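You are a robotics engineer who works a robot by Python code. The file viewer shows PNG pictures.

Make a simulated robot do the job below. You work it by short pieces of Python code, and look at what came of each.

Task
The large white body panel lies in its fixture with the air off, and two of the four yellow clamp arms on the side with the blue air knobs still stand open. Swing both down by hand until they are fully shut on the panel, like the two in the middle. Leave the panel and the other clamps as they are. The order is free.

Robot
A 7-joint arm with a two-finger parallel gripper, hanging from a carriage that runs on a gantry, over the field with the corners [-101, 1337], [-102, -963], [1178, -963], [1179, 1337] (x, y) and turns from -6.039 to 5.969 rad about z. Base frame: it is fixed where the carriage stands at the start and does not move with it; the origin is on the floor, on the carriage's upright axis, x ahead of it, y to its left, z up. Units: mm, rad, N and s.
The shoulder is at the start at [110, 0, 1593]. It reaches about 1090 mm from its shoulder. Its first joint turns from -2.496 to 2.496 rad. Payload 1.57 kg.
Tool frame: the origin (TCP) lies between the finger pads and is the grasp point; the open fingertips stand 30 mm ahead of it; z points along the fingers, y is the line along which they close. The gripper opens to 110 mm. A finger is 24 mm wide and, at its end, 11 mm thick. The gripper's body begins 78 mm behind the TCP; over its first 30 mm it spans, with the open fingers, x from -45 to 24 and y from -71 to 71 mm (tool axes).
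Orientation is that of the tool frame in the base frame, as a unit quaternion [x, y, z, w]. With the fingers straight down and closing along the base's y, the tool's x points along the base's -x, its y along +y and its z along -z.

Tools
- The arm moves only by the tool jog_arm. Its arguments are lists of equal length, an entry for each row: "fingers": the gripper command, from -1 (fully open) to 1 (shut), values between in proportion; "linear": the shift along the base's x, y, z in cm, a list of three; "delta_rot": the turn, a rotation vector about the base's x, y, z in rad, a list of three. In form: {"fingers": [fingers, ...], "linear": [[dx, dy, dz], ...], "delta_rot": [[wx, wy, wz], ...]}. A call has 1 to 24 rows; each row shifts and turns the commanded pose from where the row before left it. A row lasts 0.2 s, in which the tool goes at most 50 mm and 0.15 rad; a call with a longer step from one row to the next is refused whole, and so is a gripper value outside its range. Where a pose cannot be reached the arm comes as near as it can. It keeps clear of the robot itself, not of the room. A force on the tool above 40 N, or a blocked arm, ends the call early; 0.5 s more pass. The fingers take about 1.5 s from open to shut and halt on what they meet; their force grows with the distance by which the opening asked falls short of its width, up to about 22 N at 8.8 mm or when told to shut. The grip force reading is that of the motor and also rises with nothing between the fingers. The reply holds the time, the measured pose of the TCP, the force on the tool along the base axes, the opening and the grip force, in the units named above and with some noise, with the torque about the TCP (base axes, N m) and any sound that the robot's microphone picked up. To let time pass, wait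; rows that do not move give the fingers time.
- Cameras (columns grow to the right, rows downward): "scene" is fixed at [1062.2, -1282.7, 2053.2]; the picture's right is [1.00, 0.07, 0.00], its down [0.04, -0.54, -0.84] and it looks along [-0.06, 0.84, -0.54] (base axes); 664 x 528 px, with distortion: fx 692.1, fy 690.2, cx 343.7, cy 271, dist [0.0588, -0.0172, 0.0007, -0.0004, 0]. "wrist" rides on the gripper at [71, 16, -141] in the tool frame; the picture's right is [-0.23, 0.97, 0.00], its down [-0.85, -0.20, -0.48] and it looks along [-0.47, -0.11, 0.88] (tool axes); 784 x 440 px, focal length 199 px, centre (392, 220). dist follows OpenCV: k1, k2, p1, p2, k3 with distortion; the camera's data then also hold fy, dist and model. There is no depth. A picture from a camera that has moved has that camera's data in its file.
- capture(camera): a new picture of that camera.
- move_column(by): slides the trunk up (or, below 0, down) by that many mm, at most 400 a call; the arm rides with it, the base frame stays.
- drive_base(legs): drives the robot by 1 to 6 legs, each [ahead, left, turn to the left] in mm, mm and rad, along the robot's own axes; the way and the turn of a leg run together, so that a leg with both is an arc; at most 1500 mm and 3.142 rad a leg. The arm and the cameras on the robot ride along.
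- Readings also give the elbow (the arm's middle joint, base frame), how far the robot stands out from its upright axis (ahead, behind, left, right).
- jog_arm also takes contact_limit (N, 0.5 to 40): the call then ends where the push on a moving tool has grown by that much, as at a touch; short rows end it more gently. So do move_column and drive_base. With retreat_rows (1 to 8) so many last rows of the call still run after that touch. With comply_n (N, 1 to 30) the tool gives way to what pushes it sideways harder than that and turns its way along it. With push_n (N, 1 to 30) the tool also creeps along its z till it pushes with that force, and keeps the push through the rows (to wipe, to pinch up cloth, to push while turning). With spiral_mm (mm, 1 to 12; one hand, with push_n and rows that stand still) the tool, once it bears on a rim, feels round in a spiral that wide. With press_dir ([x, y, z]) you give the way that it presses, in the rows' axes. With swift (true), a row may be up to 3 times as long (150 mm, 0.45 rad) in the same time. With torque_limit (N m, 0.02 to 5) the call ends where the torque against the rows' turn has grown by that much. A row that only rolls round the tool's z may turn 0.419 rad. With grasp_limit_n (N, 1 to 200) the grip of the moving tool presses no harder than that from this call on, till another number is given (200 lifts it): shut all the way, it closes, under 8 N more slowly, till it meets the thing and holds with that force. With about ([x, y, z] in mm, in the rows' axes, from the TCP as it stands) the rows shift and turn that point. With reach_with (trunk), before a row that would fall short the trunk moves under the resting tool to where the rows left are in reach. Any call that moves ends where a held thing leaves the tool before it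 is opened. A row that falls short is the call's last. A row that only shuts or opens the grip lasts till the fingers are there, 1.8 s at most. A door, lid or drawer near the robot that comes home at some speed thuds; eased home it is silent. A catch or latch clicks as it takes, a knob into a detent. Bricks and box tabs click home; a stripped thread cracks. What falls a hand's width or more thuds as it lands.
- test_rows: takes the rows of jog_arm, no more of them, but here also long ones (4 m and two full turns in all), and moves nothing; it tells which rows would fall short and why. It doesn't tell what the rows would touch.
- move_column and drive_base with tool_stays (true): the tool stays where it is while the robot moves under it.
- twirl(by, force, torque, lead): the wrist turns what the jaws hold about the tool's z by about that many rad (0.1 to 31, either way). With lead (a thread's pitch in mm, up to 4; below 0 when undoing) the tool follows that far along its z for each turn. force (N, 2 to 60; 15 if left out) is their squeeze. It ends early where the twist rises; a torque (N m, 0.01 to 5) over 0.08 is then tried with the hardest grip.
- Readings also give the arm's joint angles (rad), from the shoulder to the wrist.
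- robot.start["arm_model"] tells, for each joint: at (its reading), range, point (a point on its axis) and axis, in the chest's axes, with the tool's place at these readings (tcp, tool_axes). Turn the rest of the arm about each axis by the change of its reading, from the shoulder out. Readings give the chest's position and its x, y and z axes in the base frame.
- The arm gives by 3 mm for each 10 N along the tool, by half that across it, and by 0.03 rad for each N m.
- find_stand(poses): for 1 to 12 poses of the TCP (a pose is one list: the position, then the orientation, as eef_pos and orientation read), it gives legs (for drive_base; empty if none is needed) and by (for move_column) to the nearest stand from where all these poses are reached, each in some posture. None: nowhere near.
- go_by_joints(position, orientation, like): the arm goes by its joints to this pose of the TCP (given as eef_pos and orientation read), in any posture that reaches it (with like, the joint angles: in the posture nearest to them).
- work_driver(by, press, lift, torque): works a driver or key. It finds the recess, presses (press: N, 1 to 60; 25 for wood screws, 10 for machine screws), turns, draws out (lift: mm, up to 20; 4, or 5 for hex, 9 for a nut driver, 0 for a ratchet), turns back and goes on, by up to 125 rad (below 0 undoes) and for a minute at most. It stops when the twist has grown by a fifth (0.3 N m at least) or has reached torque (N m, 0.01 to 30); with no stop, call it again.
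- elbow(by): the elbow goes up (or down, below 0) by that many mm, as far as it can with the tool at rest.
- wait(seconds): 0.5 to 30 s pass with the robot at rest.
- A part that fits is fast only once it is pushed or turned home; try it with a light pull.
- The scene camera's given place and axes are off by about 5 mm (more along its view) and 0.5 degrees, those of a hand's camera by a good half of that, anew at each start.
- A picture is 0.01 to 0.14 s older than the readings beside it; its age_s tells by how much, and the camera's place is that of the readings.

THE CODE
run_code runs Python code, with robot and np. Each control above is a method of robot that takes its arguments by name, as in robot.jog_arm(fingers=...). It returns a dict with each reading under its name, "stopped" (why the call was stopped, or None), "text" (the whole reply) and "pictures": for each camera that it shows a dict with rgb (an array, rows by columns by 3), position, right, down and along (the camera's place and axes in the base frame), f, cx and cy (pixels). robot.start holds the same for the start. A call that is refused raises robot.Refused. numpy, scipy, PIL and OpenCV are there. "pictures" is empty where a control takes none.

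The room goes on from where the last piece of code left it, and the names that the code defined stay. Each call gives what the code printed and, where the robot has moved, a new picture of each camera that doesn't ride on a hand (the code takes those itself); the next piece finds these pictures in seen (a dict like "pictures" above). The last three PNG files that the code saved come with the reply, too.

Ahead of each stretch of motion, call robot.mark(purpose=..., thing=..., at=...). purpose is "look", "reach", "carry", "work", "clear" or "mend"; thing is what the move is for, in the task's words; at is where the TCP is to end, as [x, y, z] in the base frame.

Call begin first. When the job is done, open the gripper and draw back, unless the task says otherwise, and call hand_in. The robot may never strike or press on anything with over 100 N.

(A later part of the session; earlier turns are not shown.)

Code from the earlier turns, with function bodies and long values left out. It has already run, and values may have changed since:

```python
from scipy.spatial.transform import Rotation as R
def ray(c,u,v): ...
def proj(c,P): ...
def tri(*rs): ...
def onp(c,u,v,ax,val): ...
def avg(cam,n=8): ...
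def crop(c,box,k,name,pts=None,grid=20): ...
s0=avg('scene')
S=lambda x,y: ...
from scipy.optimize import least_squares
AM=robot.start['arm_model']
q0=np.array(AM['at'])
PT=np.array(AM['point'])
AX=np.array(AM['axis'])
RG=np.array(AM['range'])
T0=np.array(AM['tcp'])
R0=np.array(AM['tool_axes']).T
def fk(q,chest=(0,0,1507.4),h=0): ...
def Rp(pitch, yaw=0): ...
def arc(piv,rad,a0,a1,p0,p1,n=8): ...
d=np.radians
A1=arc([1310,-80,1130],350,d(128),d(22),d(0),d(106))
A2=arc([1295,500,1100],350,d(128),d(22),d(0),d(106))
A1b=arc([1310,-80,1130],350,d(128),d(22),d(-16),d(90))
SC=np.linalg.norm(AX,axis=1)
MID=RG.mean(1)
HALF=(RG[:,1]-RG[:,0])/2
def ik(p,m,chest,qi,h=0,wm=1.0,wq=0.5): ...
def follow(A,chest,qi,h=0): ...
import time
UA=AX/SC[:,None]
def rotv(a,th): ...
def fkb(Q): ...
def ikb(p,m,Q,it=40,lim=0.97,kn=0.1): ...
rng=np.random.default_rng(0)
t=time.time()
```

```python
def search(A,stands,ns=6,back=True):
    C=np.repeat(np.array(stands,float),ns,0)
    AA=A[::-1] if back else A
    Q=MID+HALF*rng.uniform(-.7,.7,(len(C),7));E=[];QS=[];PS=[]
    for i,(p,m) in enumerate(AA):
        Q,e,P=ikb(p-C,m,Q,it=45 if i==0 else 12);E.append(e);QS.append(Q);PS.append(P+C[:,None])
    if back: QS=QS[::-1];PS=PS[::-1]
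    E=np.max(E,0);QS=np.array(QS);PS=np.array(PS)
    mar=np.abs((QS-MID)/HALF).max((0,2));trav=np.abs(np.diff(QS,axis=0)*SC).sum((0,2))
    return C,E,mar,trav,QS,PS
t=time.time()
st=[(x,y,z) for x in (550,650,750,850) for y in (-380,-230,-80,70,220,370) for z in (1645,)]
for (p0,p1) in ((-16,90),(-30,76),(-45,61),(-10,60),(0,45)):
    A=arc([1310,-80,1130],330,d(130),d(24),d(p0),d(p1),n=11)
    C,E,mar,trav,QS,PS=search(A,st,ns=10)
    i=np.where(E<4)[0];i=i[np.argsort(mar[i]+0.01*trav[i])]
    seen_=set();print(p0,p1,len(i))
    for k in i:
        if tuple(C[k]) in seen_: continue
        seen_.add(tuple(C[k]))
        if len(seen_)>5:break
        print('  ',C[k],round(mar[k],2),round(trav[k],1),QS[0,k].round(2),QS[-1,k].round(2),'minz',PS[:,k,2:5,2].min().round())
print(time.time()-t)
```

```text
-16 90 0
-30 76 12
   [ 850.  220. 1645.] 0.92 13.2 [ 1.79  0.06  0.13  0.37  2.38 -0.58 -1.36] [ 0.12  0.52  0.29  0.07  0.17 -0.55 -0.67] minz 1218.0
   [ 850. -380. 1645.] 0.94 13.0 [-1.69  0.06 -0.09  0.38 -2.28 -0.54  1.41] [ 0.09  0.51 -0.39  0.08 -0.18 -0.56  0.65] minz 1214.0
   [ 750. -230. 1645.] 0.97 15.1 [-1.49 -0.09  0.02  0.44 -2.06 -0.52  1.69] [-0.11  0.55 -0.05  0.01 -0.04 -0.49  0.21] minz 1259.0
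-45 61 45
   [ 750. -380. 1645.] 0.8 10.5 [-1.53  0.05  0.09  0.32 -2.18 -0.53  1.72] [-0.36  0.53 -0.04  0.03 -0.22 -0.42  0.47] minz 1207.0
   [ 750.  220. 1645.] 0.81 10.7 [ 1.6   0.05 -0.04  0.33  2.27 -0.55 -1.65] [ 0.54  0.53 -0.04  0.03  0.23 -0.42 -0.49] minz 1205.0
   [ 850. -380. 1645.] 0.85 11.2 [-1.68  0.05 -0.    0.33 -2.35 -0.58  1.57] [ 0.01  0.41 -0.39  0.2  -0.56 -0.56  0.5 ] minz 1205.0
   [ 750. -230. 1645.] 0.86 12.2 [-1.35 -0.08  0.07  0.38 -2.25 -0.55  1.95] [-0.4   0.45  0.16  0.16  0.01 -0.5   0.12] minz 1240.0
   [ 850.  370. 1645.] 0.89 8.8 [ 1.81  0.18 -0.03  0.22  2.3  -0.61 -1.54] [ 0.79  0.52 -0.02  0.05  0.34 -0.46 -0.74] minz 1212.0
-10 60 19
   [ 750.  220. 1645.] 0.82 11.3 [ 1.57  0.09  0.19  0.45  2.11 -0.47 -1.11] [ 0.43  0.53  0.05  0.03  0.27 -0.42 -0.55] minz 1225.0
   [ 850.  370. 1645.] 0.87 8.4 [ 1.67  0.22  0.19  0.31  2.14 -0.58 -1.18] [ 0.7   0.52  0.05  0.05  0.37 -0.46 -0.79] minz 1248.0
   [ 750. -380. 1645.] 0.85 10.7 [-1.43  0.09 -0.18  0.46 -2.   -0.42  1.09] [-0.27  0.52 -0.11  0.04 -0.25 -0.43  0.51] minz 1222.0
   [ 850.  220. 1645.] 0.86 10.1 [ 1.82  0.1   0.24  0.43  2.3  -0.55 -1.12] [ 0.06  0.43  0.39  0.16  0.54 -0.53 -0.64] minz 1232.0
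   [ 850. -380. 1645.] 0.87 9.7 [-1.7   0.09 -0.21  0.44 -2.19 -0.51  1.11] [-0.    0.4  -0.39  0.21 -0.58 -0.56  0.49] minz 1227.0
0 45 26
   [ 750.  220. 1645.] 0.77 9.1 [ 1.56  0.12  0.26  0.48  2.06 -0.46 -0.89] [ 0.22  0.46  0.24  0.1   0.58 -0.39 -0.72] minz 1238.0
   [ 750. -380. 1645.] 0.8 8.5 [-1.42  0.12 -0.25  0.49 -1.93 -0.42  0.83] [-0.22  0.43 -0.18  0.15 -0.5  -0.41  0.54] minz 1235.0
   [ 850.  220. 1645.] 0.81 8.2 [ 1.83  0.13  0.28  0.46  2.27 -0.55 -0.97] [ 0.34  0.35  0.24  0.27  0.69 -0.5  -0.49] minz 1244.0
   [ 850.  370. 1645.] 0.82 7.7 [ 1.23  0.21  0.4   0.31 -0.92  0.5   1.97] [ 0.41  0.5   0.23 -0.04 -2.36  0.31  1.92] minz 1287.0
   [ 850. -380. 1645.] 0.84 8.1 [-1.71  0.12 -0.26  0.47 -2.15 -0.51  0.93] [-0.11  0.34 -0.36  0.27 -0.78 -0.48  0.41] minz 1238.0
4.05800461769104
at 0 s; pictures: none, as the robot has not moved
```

```python
qg=np.array([[1.57,0.09,0.19,0.45,2.11,-0.47,-1.11]])
for rel,pit in (((230,-300,-290),15),((220,-300,-300),10)):
    Q,e,P=ikb(np.array(rel,float),Rp(d(pit)),qg);print(Q.round(2),e.round(1),P.round())
    Pp,_,M=fkb(q0+(Q-q0)*np.linspace(0,1,7)[:,None]);print((Pp[:,7]+[0,0,1647]).round(),M[:,:,2].round(2))
for k,(p0,p1) in enumerate(((-45,61),(-20,62))):
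    A=arc([1310,-80,1130],330,d(130),d(24),d(p0),d(p1),n=7)
    C,E,mar,trav,QS,PS=search(A,[(750,220,1645)],ns=30)
    i=np.where(E<4)[0];i=i[np.argsort(mar[i]+0.01*trav[i])][0]
    print(QS[:,i].round(2));print(PS[:,i,[2,3,5]].round().reshape(7,-1))
```

```text
[[ 1.78  0.15  0.41  0.47  2.28 -0.56 -0.93]] [0.] [[[ 110.    0.   85.]
  [  89.  -99.  -70.]
  [ 102. -158. -183.]
  [ -54. -101. -367.]
  [ -51. -153. -328.]
  [   5. -300. -230.]
  [  63. -300. -245.]
  [ 230. -300. -290.]]]
[[ 505. -419. 1139.]
 [ 606. -486. 1160.]
 [ 576. -621. 1223.]
 [ 424. -704. 1289.]
 [ 267. -660. 1347.]
 [ 206. -509. 1376.]
 [ 230. -300. 1357.]] [[ 0.    0.   -1.  ]
 [ 0.5   0.14 -0.86]
 [ 0.84 -0.04 -0.54]
 [ 0.92 -0.31 -0.22]
 [ 0.9  -0.42 -0.03]
 [ 0.95 -0.32 -0.05]
 [ 0.97  0.   -0.26]]
[[ 1.78  0.12  0.4   0.44  2.3  -0.57 -1.08]] [0.] [[[ 110.    0.   85.]
  [  89. -100.  -70.]
  [ 105. -149. -187.]
  [ -46.  -81. -372.]
  [ -49. -138. -340.]
  [  -9. -300. -260.]
  [  50. -300. -270.]
  [ 220. -300. -300.]]]
[[ 505. -419. 1139.]
 [ 602. -473. 1149.]
 [ 577. -598. 1199.]
 [ 432. -682. 1251.]
 [ 273. -646. 1302.]
 [ 202. -503. 1340.]
 [ 220. -300. 1347.]] [[ 0.    0.   -1.  ]
 [ 0.48  0.16 -0.86]
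 [ 0.83  0.01 -0.55]
 [ 0.93 -0.27 -0.24]
 [ 0.91 -0.4  -0.05]
 [ 0.95 -0.31 -0.03]
 [ 0.98  0.   -0.17]]
[[ 1.6   0.05 -0.04  0.33  2.27 -0.55 -1.64]
 [ 1.43  0.09 -0.01  0.43  1.94 -0.42 -1.23]
 [ 1.19  0.19  0.01  0.5   1.36 -0.4  -0.59]
 [ 0.94  0.28  0.01  0.48  0.95 -0.49 -0.3 ]
 [ 0.74  0.35 -0.    0.4   0.65 -0.55 -0.32]
 [ 0.62  0.41 -0.02  0.28  0.4  -0.55 -0.4 ]
 [ 0.55  0.53 -0.04  0.03  0.23 -0.42 -0.48]]
[[ 882.  100. 1451.  902.  167. 1213.  933.  -80. 1218.]
 [ 904.   90. 1454.  905.  126. 1209.  978.  -80. 1328.]
 [ 946.   73. 1469.  955.   38. 1224. 1053.  -80. 1420.]
 [ 996.   77. 1492. 1053.  -10. 1267. 1154.  -80. 1484.]
 [1032.   96. 1513. 1142.   -3. 1314. 1268.  -80. 1515.]
 [1054.  113. 1534. 1208.   17. 1365. 1387.  -80. 1509.]
 [1067.  124. 1577. 1271.   21. 1481. 1499.  -80. 1468.]]
[[ 1.58  0.07  0.12  0.42  2.14 -0.49 -1.29]
 [ 1.35  0.16  0.2   0.51  1.82 -0.39 -0.66]
 [ 1.04  0.27  0.26  0.52  1.46 -0.44 -0.12]
 [ 0.73  0.34  0.25  0.47  1.17 -0.54 -0.09]
 [ 0.54  0.39  0.18  0.38  0.8  -0.59 -0.26]
 [ 0.48  0.43  0.08  0.26  0.44 -0.56 -0.42]
 [ 0.54  0.55 -0.04 -0.    0.23 -0.4  -0.5 ]]
[[ 884.   93. 1452.  831.  148. 1216.  879.  -80. 1303.]
 [ 919.   71. 1463.  835.   47. 1231.  953.  -80. 1410.]
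 [ 979.   67. 1488.  921.  -52. 1279. 1052.  -80. 1489.]
 [1032.  101. 1509. 1046.  -58. 1318. 1167.  -80. 1535.]
 [1059.  131. 1525. 1151.  -16. 1348. 1287.  -80. 1546.]
 [1069.  139. 1542. 1220.   21. 1385. 1402.  -80. 1523.]
 [1067.  126. 1585. 1276.   21. 1502. 1502.  -80. 1470.]]
at 0 s; pictures: none, as the robot has not moved
```

```python
r=robot.test_rows(fingers=[-1],linear=[[-27.5,12,21.7]],delta_rot=[[0,-d(75),0]]);print(r['text']); print(r.keys())
Q=q0[None].copy()
for t in np.linspace(0,1,9)[1:]:
    Q,e,P=ikb(T0+t*(np.array([230,-300,-290])-T0),Rp(d(90-75*t)),Q,it=15);print(Q.round(2),e.round(1),P[0,3].round())
```

```text
would fall short: row 1 (row 1: joint 2, 4 at its end (1 is at the shoulder); short by 367.0 mm and 1.292 rad; another posture of the arm reaches the last pose; with reach_with the robot looks for a place from which the rows are in reach)
dict_keys(['stopped', 'text', 'would fall short', 'pictures'])
[[ 1.56  0.63 -0.61 -0.28  1.28 -0.25 -1.22]] [208.3] [ 351. -324. -102.]
[[ 1.89  0.63 -0.61 -0.28  1.86 -0.28 -1.65]] [261.5] [ 234. -385. -102.]
[[ 2.39  0.63 -0.61 -0.28  2.55 -0.42 -2.34]] [630.2] [  35. -397. -102.]
[[ 2.39  0.63 -0.61 -0.28  2.78 -0.53 -2.58]] [699.4] [  35. -397. -102.]
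[[ 2.39  0.63 -0.61 -0.28  2.78 -0.62 -2.74]] [679.9] [  35. -397. -102.]
[[ 2.39  0.63 -0.61 -0.28  2.78 -0.66 -2.79]] [652.9] [  35. -397. -102.]
[[ 2.39  0.63 -0.61 -0.28  2.78 -0.66 -2.71]] [613.2] [  35. -397. -102.]
[[ 2.39  0.63 -0.61 -0.28  2.78 -0.66 -2.63]] [579.4] [  35. -397. -102.]
at 0 s; pictures: scene
```

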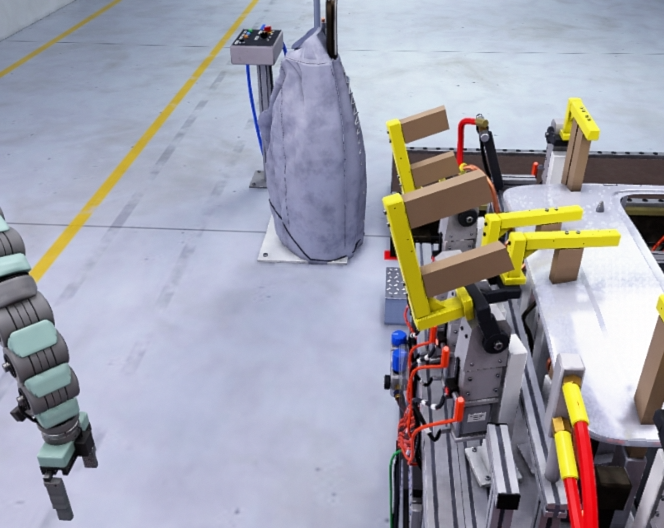

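```python
b=onp(s0,263,180,2,0);print(b,onp(s0,257,38,1,b[1]))
def show(r):
    print({k:r.get(k) for k in ('time','stopped','eef_pos','orientation','wrist_force','torque','width','grip_force','joint angles','elbow','chest position','robot x, y, heading','trunk travel left (down, up)')})
robot.mark(purpose='reach',thing='near open yellow clamp arm',at=[790,-110,1350])
r=robot.move_column(by=140);show(r)
ch=np.array(r['chest position'])
rel=np.array([220,-300,-295.]);Q,e,P=ikb(rel,Rp(d(10)),qg)
r=robot.go_by_joints(position=list(ch+rel),orientation=list(R.from_matrix(Rp(d(10))).as_quat()),like=list(Q[0]));print(r['text'])
```

```text
[ 216.2 3016.4    0. ] [ 242.3 3016.4  950.2]
{'time': 2.3, 'stopped': None, 'eef_pos': [504.1, -419.2, 1140.1], 'orientation': [0.0, 1.0, 0.0, -0.001], 'wrist_force': [-0.6, -0.1, 1.2], 'torque': [0.0, -0.01, -0.04], 'width': 109.8, 'grip_force': 0.2, 'joint angles': [1.262, 0.646, -0.4, -0.279, 0.384, -0.251, -0.782], 'elbow': [412.3, -325.7, 1583.1], 'chest position': [-0.4, -0.7, 1646.8], 'robot x, y, heading': [-2.1, 1.5, -0.001], 'trunk travel left (down, up)': [-586.0, 9.0]}
time: 14.1
eef_pos: [220.4, -300.5, 1352.6]
orientation: [0.0, 0.764, 0.0, 0.645]
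wrist_force: [-0.3, 0.0, 0.0]
torque: [-0.03, 0.01, 0.02]
width: 109.8
grip_force: 0.1
joint angles: [1.901, 0.021, 0.632, 0.515, -0.438, 0.489, 1.791]
elbow: [-124.9, -97.1, 1363.3]
trunk travel left (down, up): [-586.0, 9.0]
robot x, y, heading: [-2.1, 1.5, -0.001]
stands out: [325.0, 191.0, 100.0, 372.0]
chest position: [0.6, 0.1, 1649.7]
chest axes: [[1.0, 0.0, 0.0], [0.0, 1.0, 0.0], [0.0, 0.0, 1.0]]
at 14 s; pictures: scene
```

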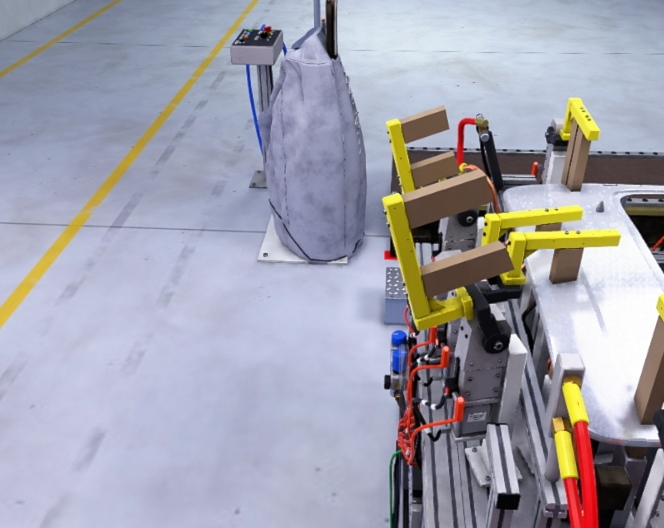

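```python
w1=avg('wrist',6);print({k:v for k,v in w1.items() if k!='rgb'})
crop(w1,(0,0,784,440),2,'a.png',grid=40)
```

```text
{'position': array([  71.3, -284.9, 1305. ]), 'right': array([0.0387, 0.9736, 0.2252]), 'down': array([-0.3271, -0.2006,  0.9234]), 'along': array([ 0.9443, -0.1094,  0.3106]), 'f': 198.9, 'cx': 392.0, 'cy': 220.0, 'age_s': 0.044}
at 14 s; pictures: a.png
```

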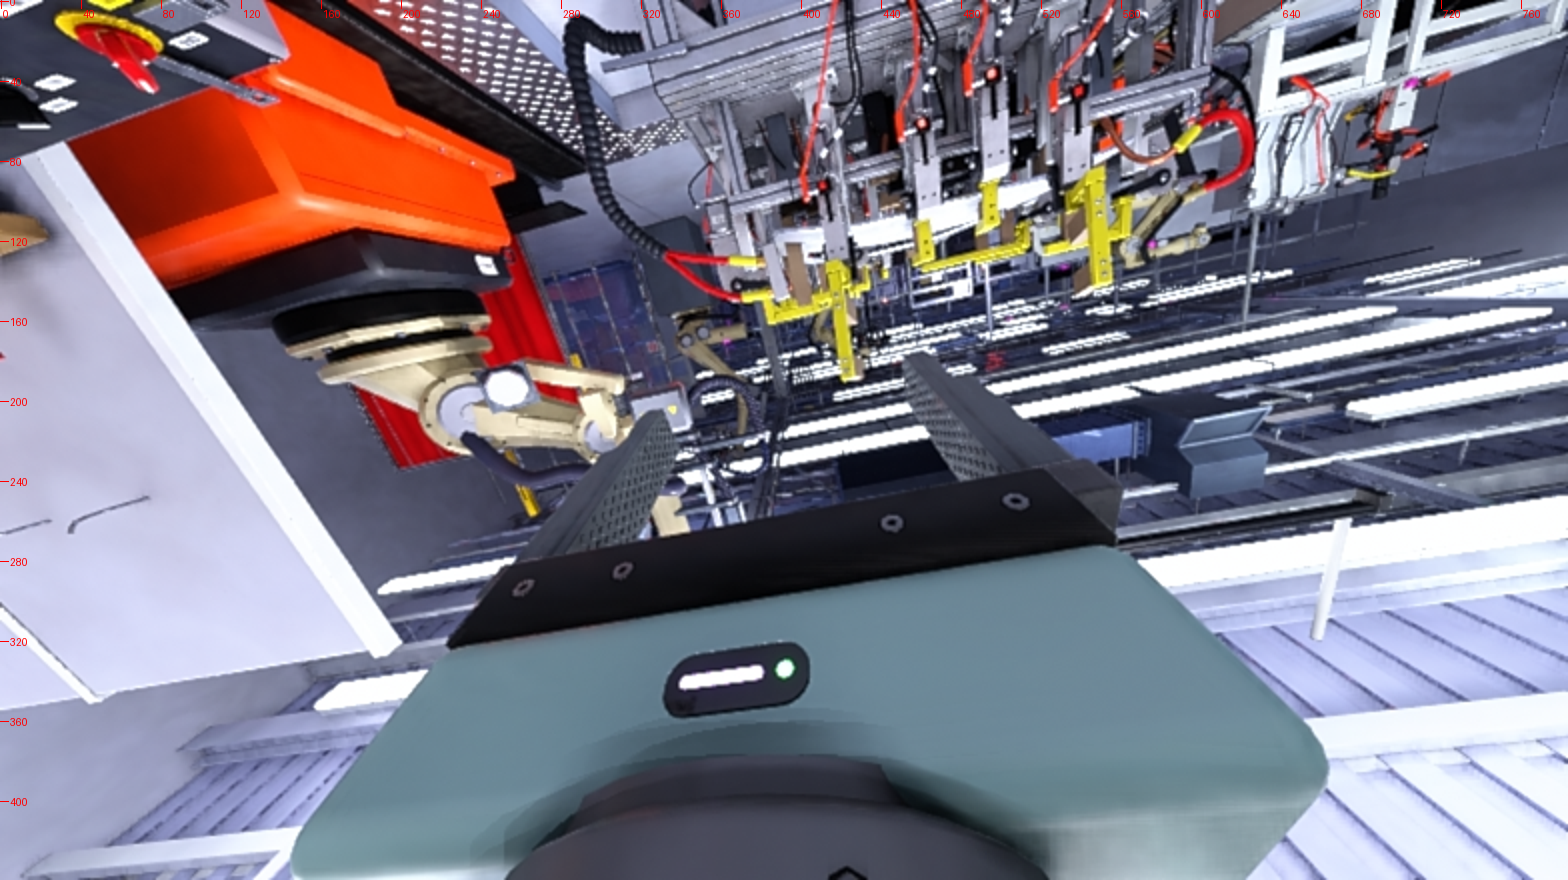

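```python
crop(w1,(360,20,600,210),6,'a.png')
print('tip1',tri(ray(s0,391,199),ray(w1,425,189)))
print('tip4',tri(ray(s0,392,122),ray(w1,550,142)))
print('plug1',tri(ray(s0,460,399),ray(w1,403,100)))
print('plug2',tri(ray(s0,445.5,347.5),ray(w1,450,70)))
```

```text
tip1 (array([1071.4, -201.8, 1508.4]), [0.4, 0.4])
tip4 (array([1071.7,  389.8, 1422.7]), [2.4, 2.4])
plug1 (array([1228.3, -219.5, 1067.3]), [1.2, 1.2])
plug2 (array([1218. ,   26.1, 1000. ]), [0.5, 0.5])
at 14 s; pictures: a.png
```

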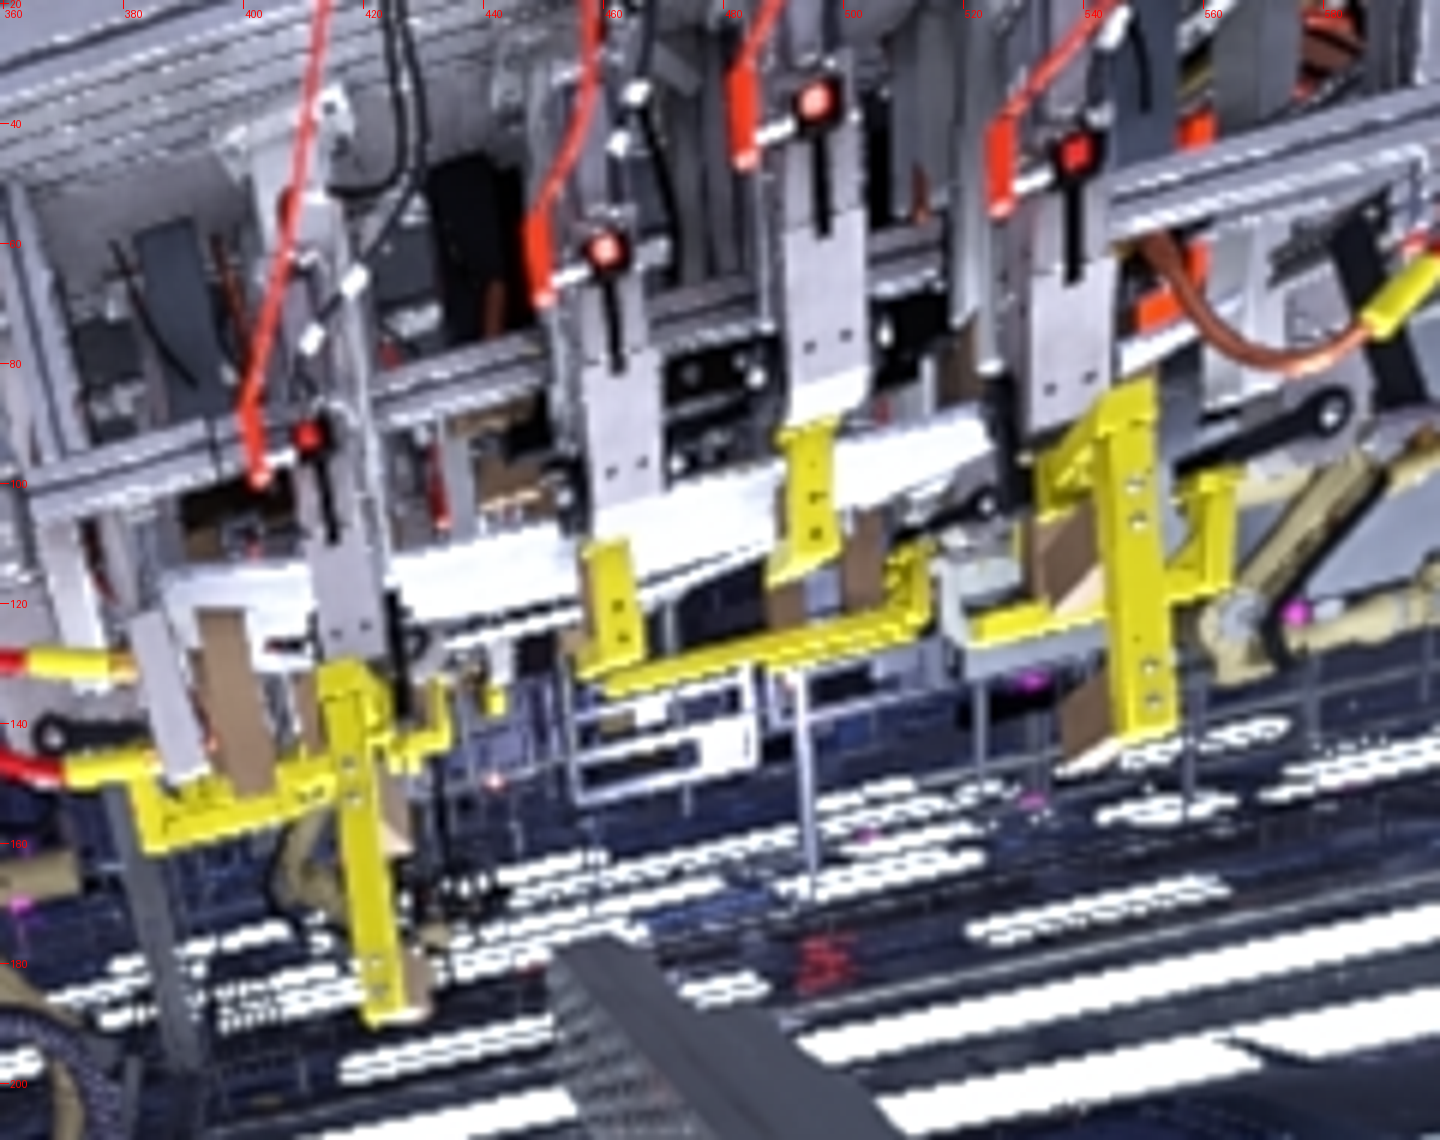

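```python
robot.mark(purpose='reach',thing='near open yellow clamp arm',at=[790,-240,1352])
r=robot.drive_base(legs=[[570,60,0]]);show(r)
w2=avg('wrist',8);s2=avg('scene',8);print({k:v for k,v in w2.items() if k!='rgb'})
crop(w2,(0,0,784,440),2,'a.png',grid=40)
crop(w2,(330,20,530,270),6,'b.png')
```

```text
{'time': 17.4, 'stopped': None, 'eef_pos': [788.3, -239.0, 1351.5], 'orientation': [-0.001, 0.765, 0.0, 0.644], 'wrist_force': [-0.1, -1.2, -0.9], 'torque': [0.01, 0.02, -0.01], 'width': 109.8, 'grip_force': 0.1, 'joint angles': [1.901, 0.021, 0.634, 0.515, -0.438, 0.489, 1.791], 'elbow': [443.7, -37.2, 1365.2], 'chest position': [566.2, 61.9, 1648.3], 'robot x, y, heading': [567.5, 63.1, 0.005], 'trunk travel left (down, up)': [-587.0, 8.0]}
{'position': array([ 637.1, -224.3, 1305.5]), 'right': array([0.038 , 0.9745, 0.2213]), 'down': array([-0.3249, -0.1974,  0.925 ]), 'along': array([ 0.945 , -0.1071,  0.3091]), 'f': 198.9, 'cx': 392.0, 'cy': 220.0, 'age_s': 0.022}
at 17 s; pictures: scene, a.png, b.png
```

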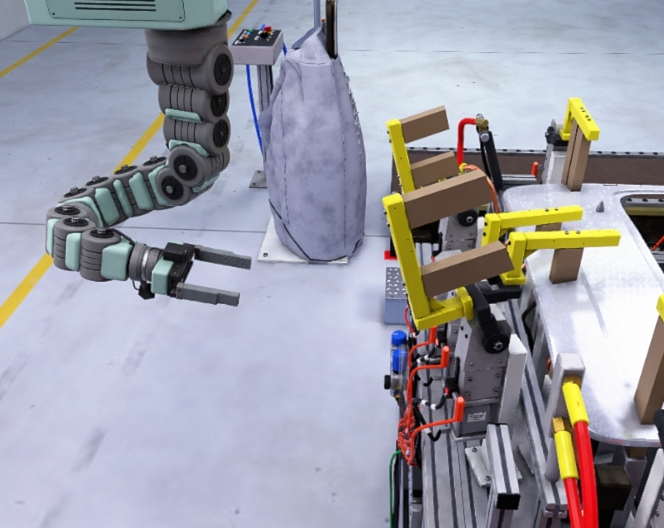

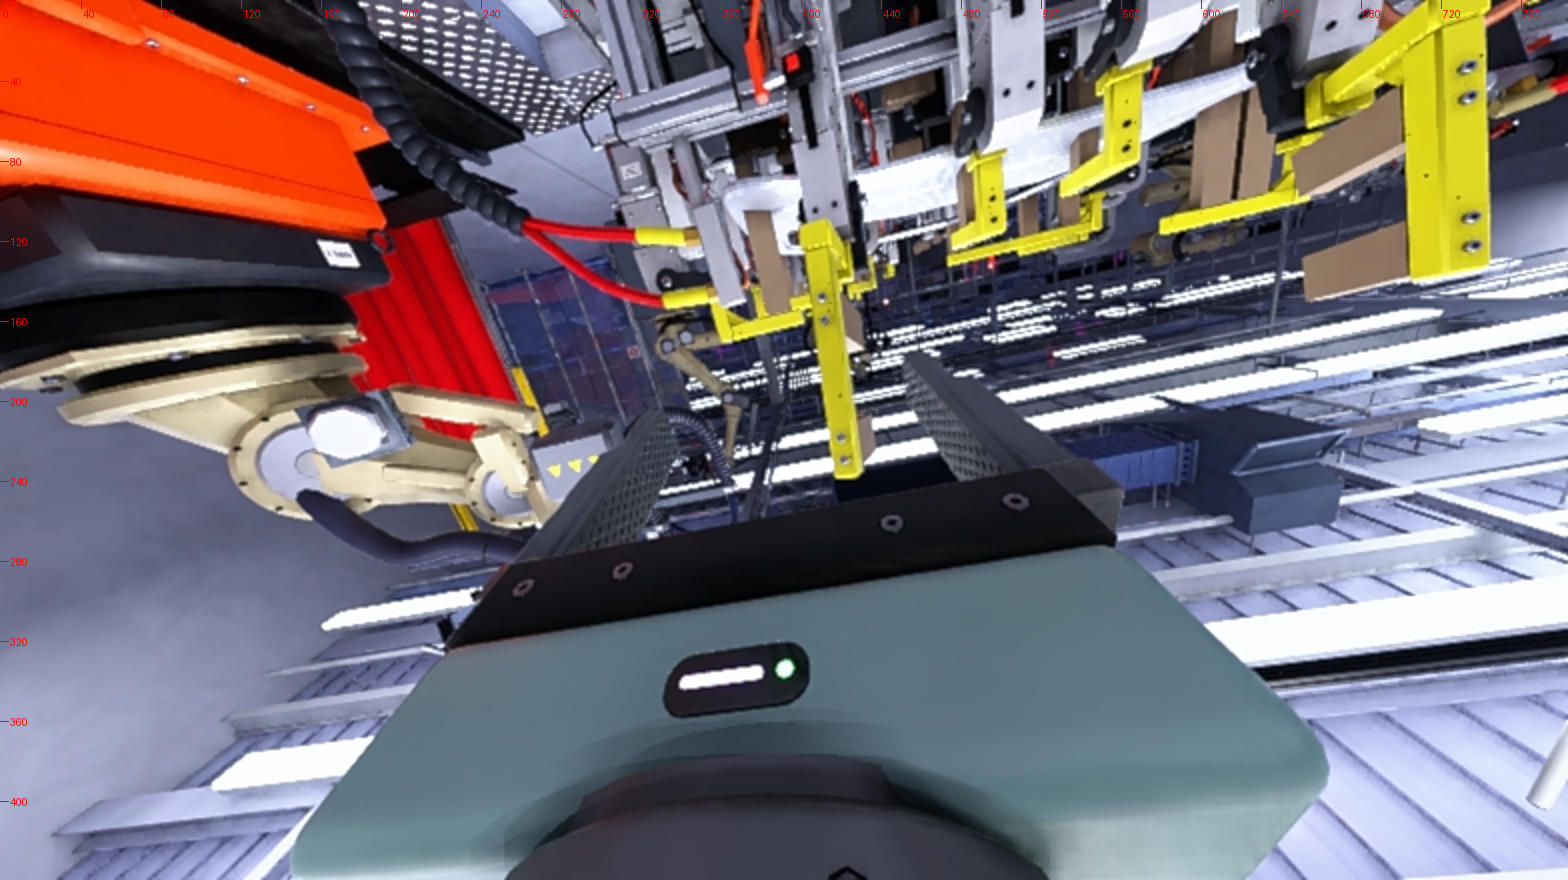

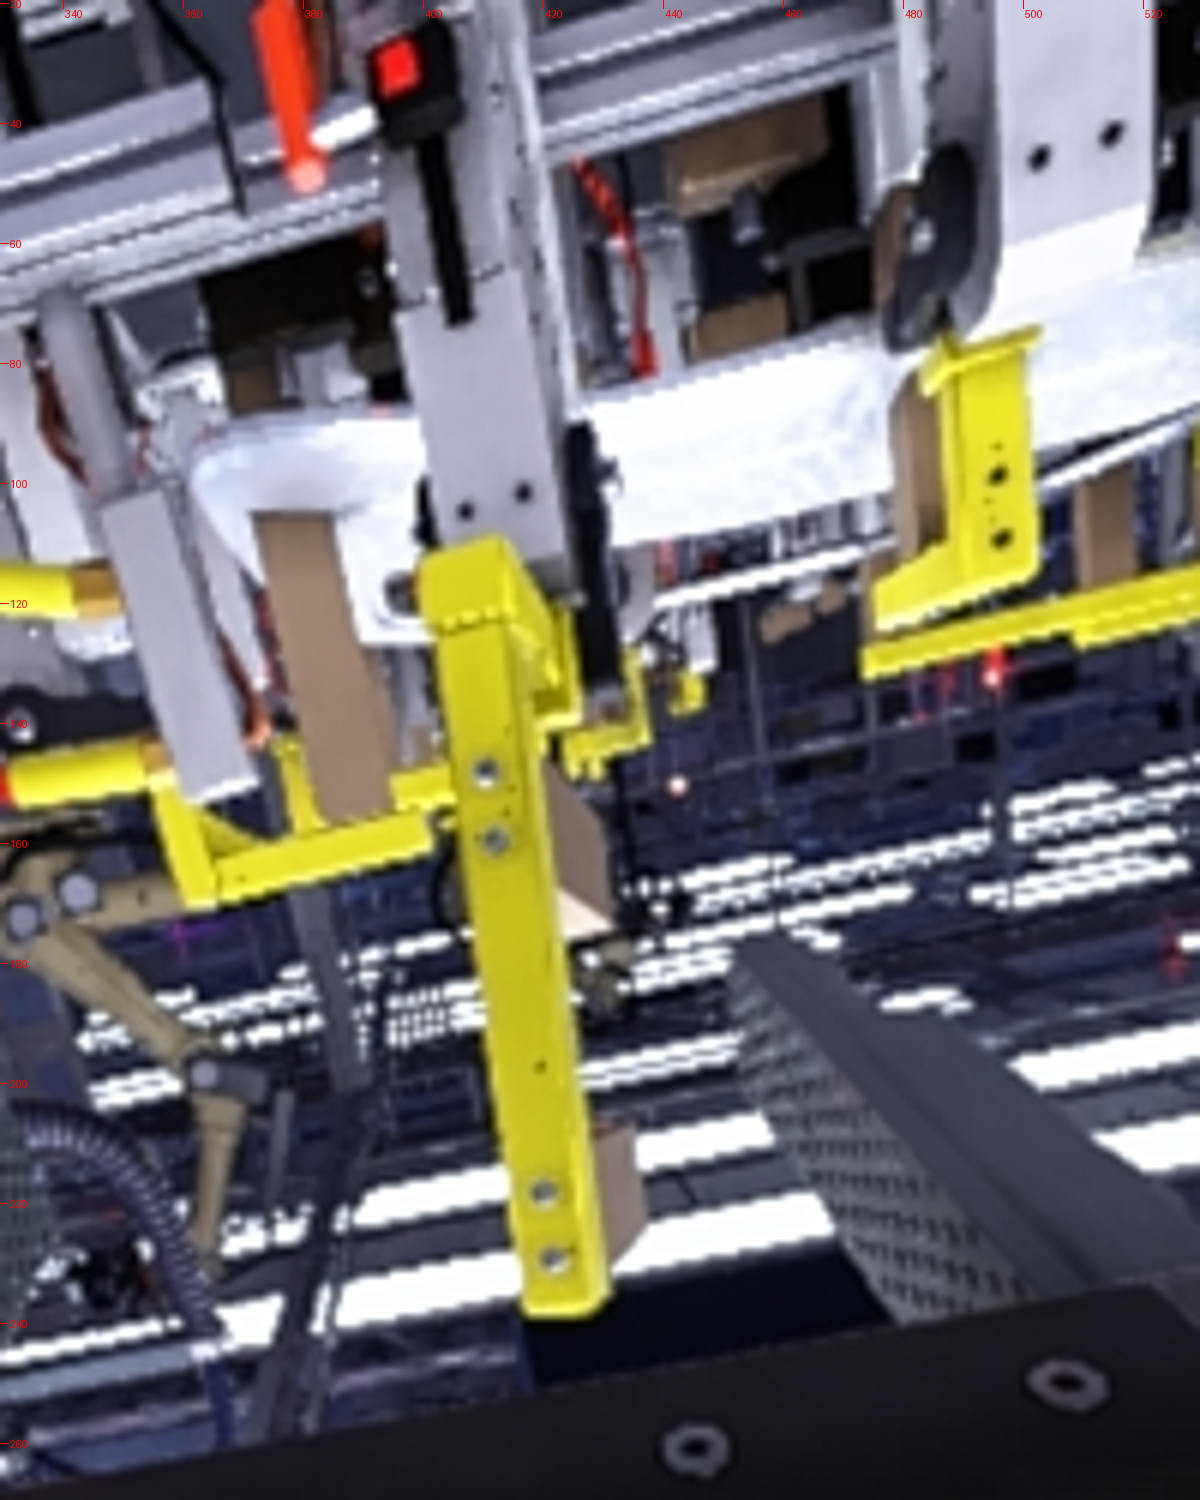

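```python
for n,a,b in [('b1',(384.5,211),(421.5,229.5)),('b2',(388,224),(420,218)),('b3',(404,284),(412,159.5)),
 ('h-',(465.5,335.5),(407,104.5)),('h+',(461.3,327.5),(416.7,101.6)),('plug',(460,399),(380.5,48)),
 ('blk1 far top',(479,168.5),(437.5,223.5)),('blk2 far top',(498,240.5),(431.5,174.5)),
 ('4b1',(387.5,131.5),(736,123)),('4b2',(389.7,140.5),(735.5,108.5)),('4b3',(398,176),(734,48.5)),('4b4',(400,185),(733.5,33.5)),
 ('4blk1 near top',(444.7,109),(653,150)),('4blk1 near bot',(448.7,128),(651,128.5))]:
    print(n,tri(ray(s2,*a),ray(w2,*b)))
crop(w2,(600,0,784,170),7,'a.png')
crop(s2,(372,180,452,340),9,'b.png',grid=10)
crop(s2,(440,225,540,410),8,'c.png',grid=10)
```

```text
b1 (array([1062.3, -210. , 1484.6]), [3.6, 3.6])
b2 (array([1069. , -208.3, 1458.4]), [3.2, 3.2])
b3 (array([1102.5, -200.9, 1328.9]), [1.5, 1.5])
h- (array([1230.2, -180.7, 1197. ]), [2.2, 2.2])
h+ (array([1223.8, -155.6, 1197.4]), [2.1, 2.1])
plug (array([1227.9, -219.7, 1063.8]), [1.7, 1.7])
blk1 far top (array([1224.8, -152.6, 1543. ]), [4.5, 4.5])
blk2 far top (array([1275.5, -141.5, 1395.1]), [1.9, 1.9])
4b1 (array([1062.8,  389.7, 1396.5]), [3.8, 3.8])
4b2 (array([1069.3,  391.2, 1371.6]), [4.1, 4.1])
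4b3 (array([1094.4,  396. , 1270.5]), [4.2, 4.2])
4b4 (array([1100.4,  396. , 1245.3]), [3.4, 3.4])
4blk1 near top (array([1203.7,  413.7, 1449.3]), [4.3, 4.3])
4blk1 near bot (array([1218.5,  417.1, 1397.4]), [5.3, 5.3])
at 17 s; pictures: a.png, b.png, c.png
```

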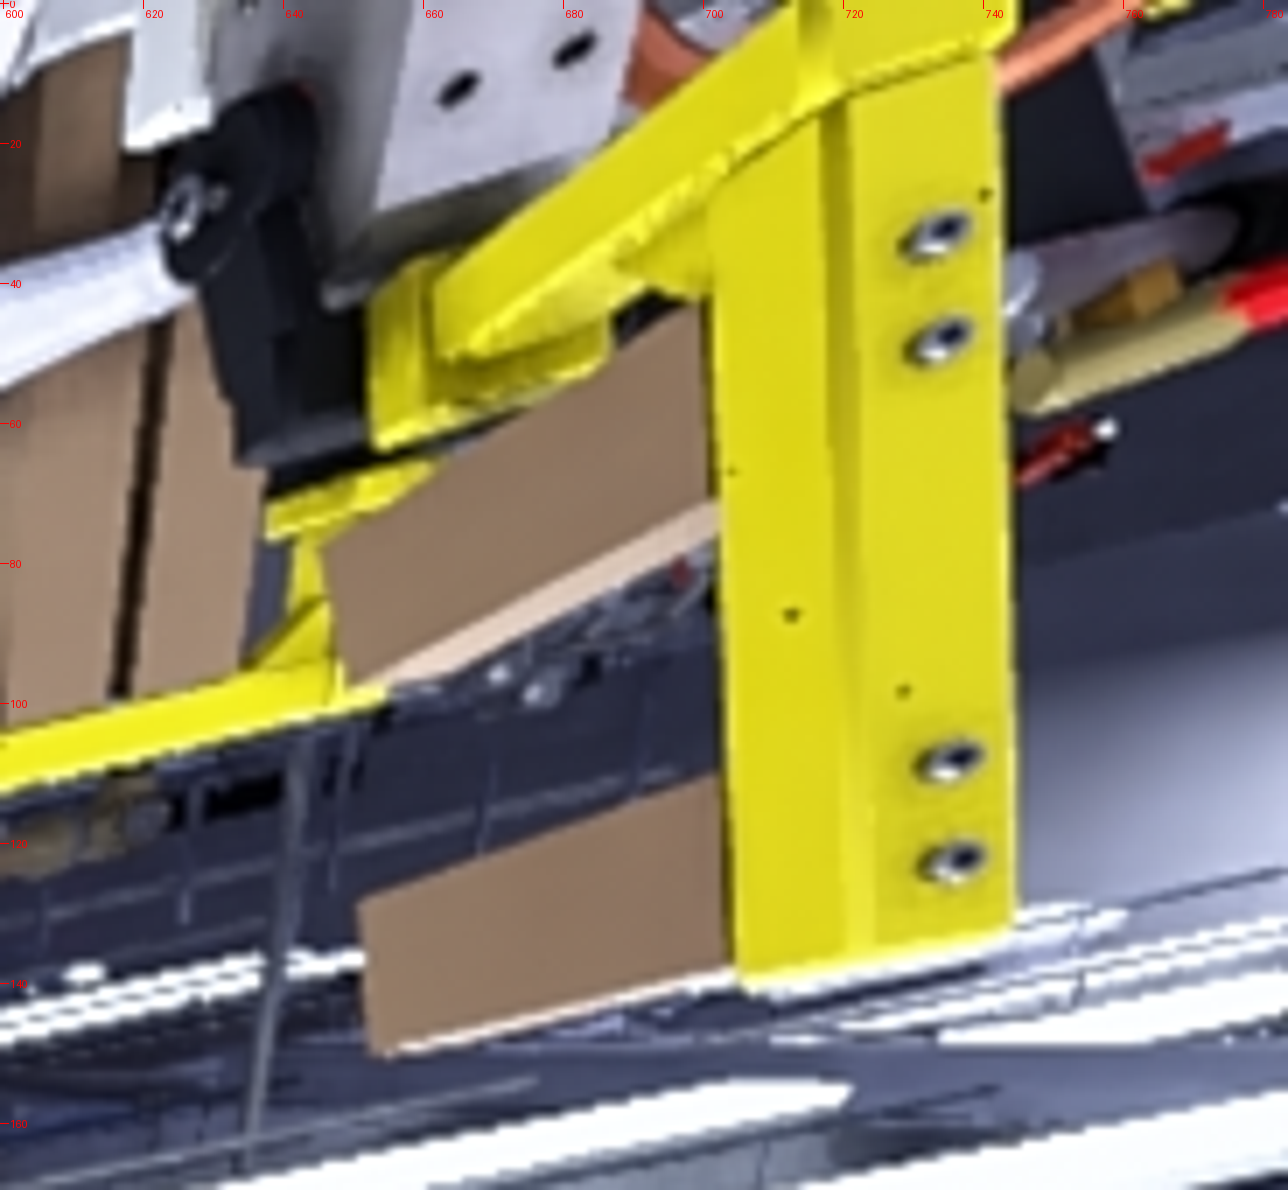

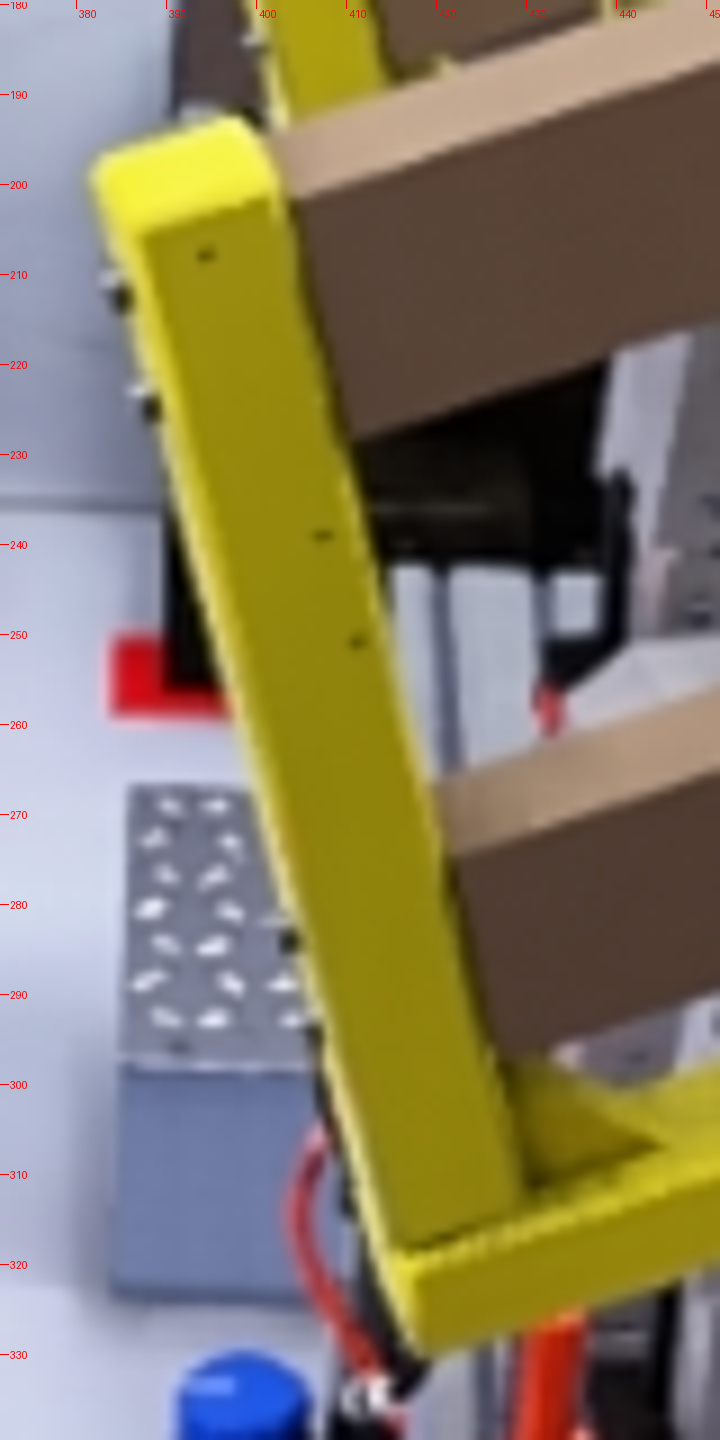

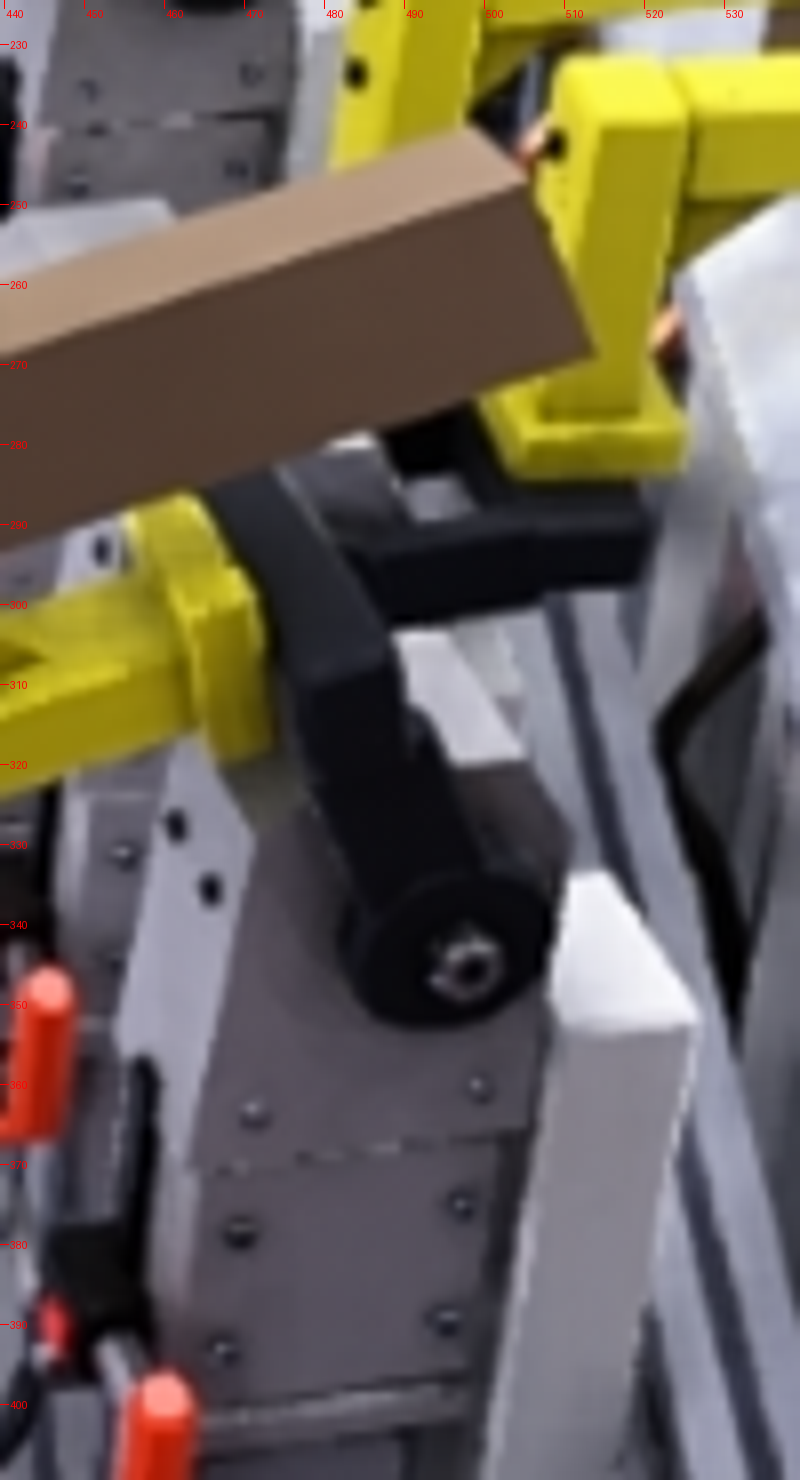

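```python
print('piv4 bolt',tri(ray(s2,469,219),ray(w2,626,29.5)))
print('holes4',onp(w2,665,12,0,1215),onp(w2,681.5,6.5,0,1210))
def plane(c,u,v,P,n):
    o,dd=ray(c,u,v);return o+dd*((P-o)@n)/(dd@n)
ps=d(14.6);e1=np.array([np.cos(ps),np.sin(ps),0]);n1=np.array([-np.sin(ps),np.cos(ps),0]);O1=np.array([1062.3,-210,0])
for wv in (40,45,50,55,60):
    a=plane(s2,497.7,345.5,O1-wv*n1,n1)+wv*n1
    print(wv,a.round(1),proj(w2,a+wv*n1).round(1),proj(w2,a-wv*n1).round(1))
def loc(p,O,e): return np.array([(p-O)@e,p[2]]).round(1)
for n,uv,off in [('tip back',(386,206),-15),('tip front',(402.5,201),-15),('corner',(417.5,330),-15),('root back',(415.5,319),-15),('root front',(430,313),-15),('blk1 top',(485.3,175),-12.5),('blk1 bot',(492.5,201),-12.5),('blk2 top',(505.3,247),-12.5),('blk2 bot',(514,268.5),-12.5)]:
    print(n,loc(plane(s2,*uv,O1+off*n1,n1),O1,e1))
print('c2 post holes',tri(ray(s2,508.5,242.5),ray(w2,496.5,109.3)))
print('c2 tip',tri(ray(s2,620,235),ray(w2,475.5,118)),tri(ray(s2,615,229),ray(w2,476,124)))
print('c3 hole',tri(ray(s2,485.3,223.5),ray(w2,564,72)))
print('end blk',tri(ray(s2,641.5,424),ray(w2,371.5,105)),'post top',tri(ray(s2,561,368),ray(w2,361,153)))
crop(w2,(380,80,450,150),12,'a.png',grid=10)
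```

```text
piv4 bolt (array([1291. ,  395.7, 1149.1]), [3.5, 3.5])
holes4 [1215.   396.8 1152.3] [1210.   422.5 1151.9]
40 [1283.4 -152.4 1186.3] [[430.  98.]] [[402.6 106.8]]
45 [1281.  -153.  1190.6] [[432.  99.]] [[401.1 108.8]]
50 [1278.6 -153.7 1195. ] [[433.9 100.1]] [[399.5 110.8]]
55 [1276.1 -154.3 1199.3] [[435.9 101.1]] [[398.  112.9]]
60 [1273.7 -154.9 1203.7] [[438.  102.1]] [[396.5 114.9]]
tip back [  -2.9 1506.2]
tip front [  25.8 1513. ]
corner [  69.4 1228.5]
root back [  63.8 1255.9]
root front [  91.9 1266.3]
blk1 top [ 171.1 1547.6]
blk1 bot [ 190.5 1495.8]
blk2 top [ 227.4 1397.3]
blk2 bot [ 251.3 1347.3]
c2 post holes (array([1343.9,   95.2, 1253.1]), [3.3, 3.3])
c2 tip (array([1596.7,  125.9, 1254.2]), [12.3, 12.3]) (array([1579.1,  118.1, 1276.6]), [9.7, 9.7])
c3 hole (array([1315.7,  269.5, 1204.4]), [4.3, 4.3])
end blk (array([1554.3, -300.6, 1103.1]), [0.6, 0.6]) post top (array([1367.9, -359.1, 1278.9]), [1.1, 1.1])
at 17 s; pictures: a.png
```

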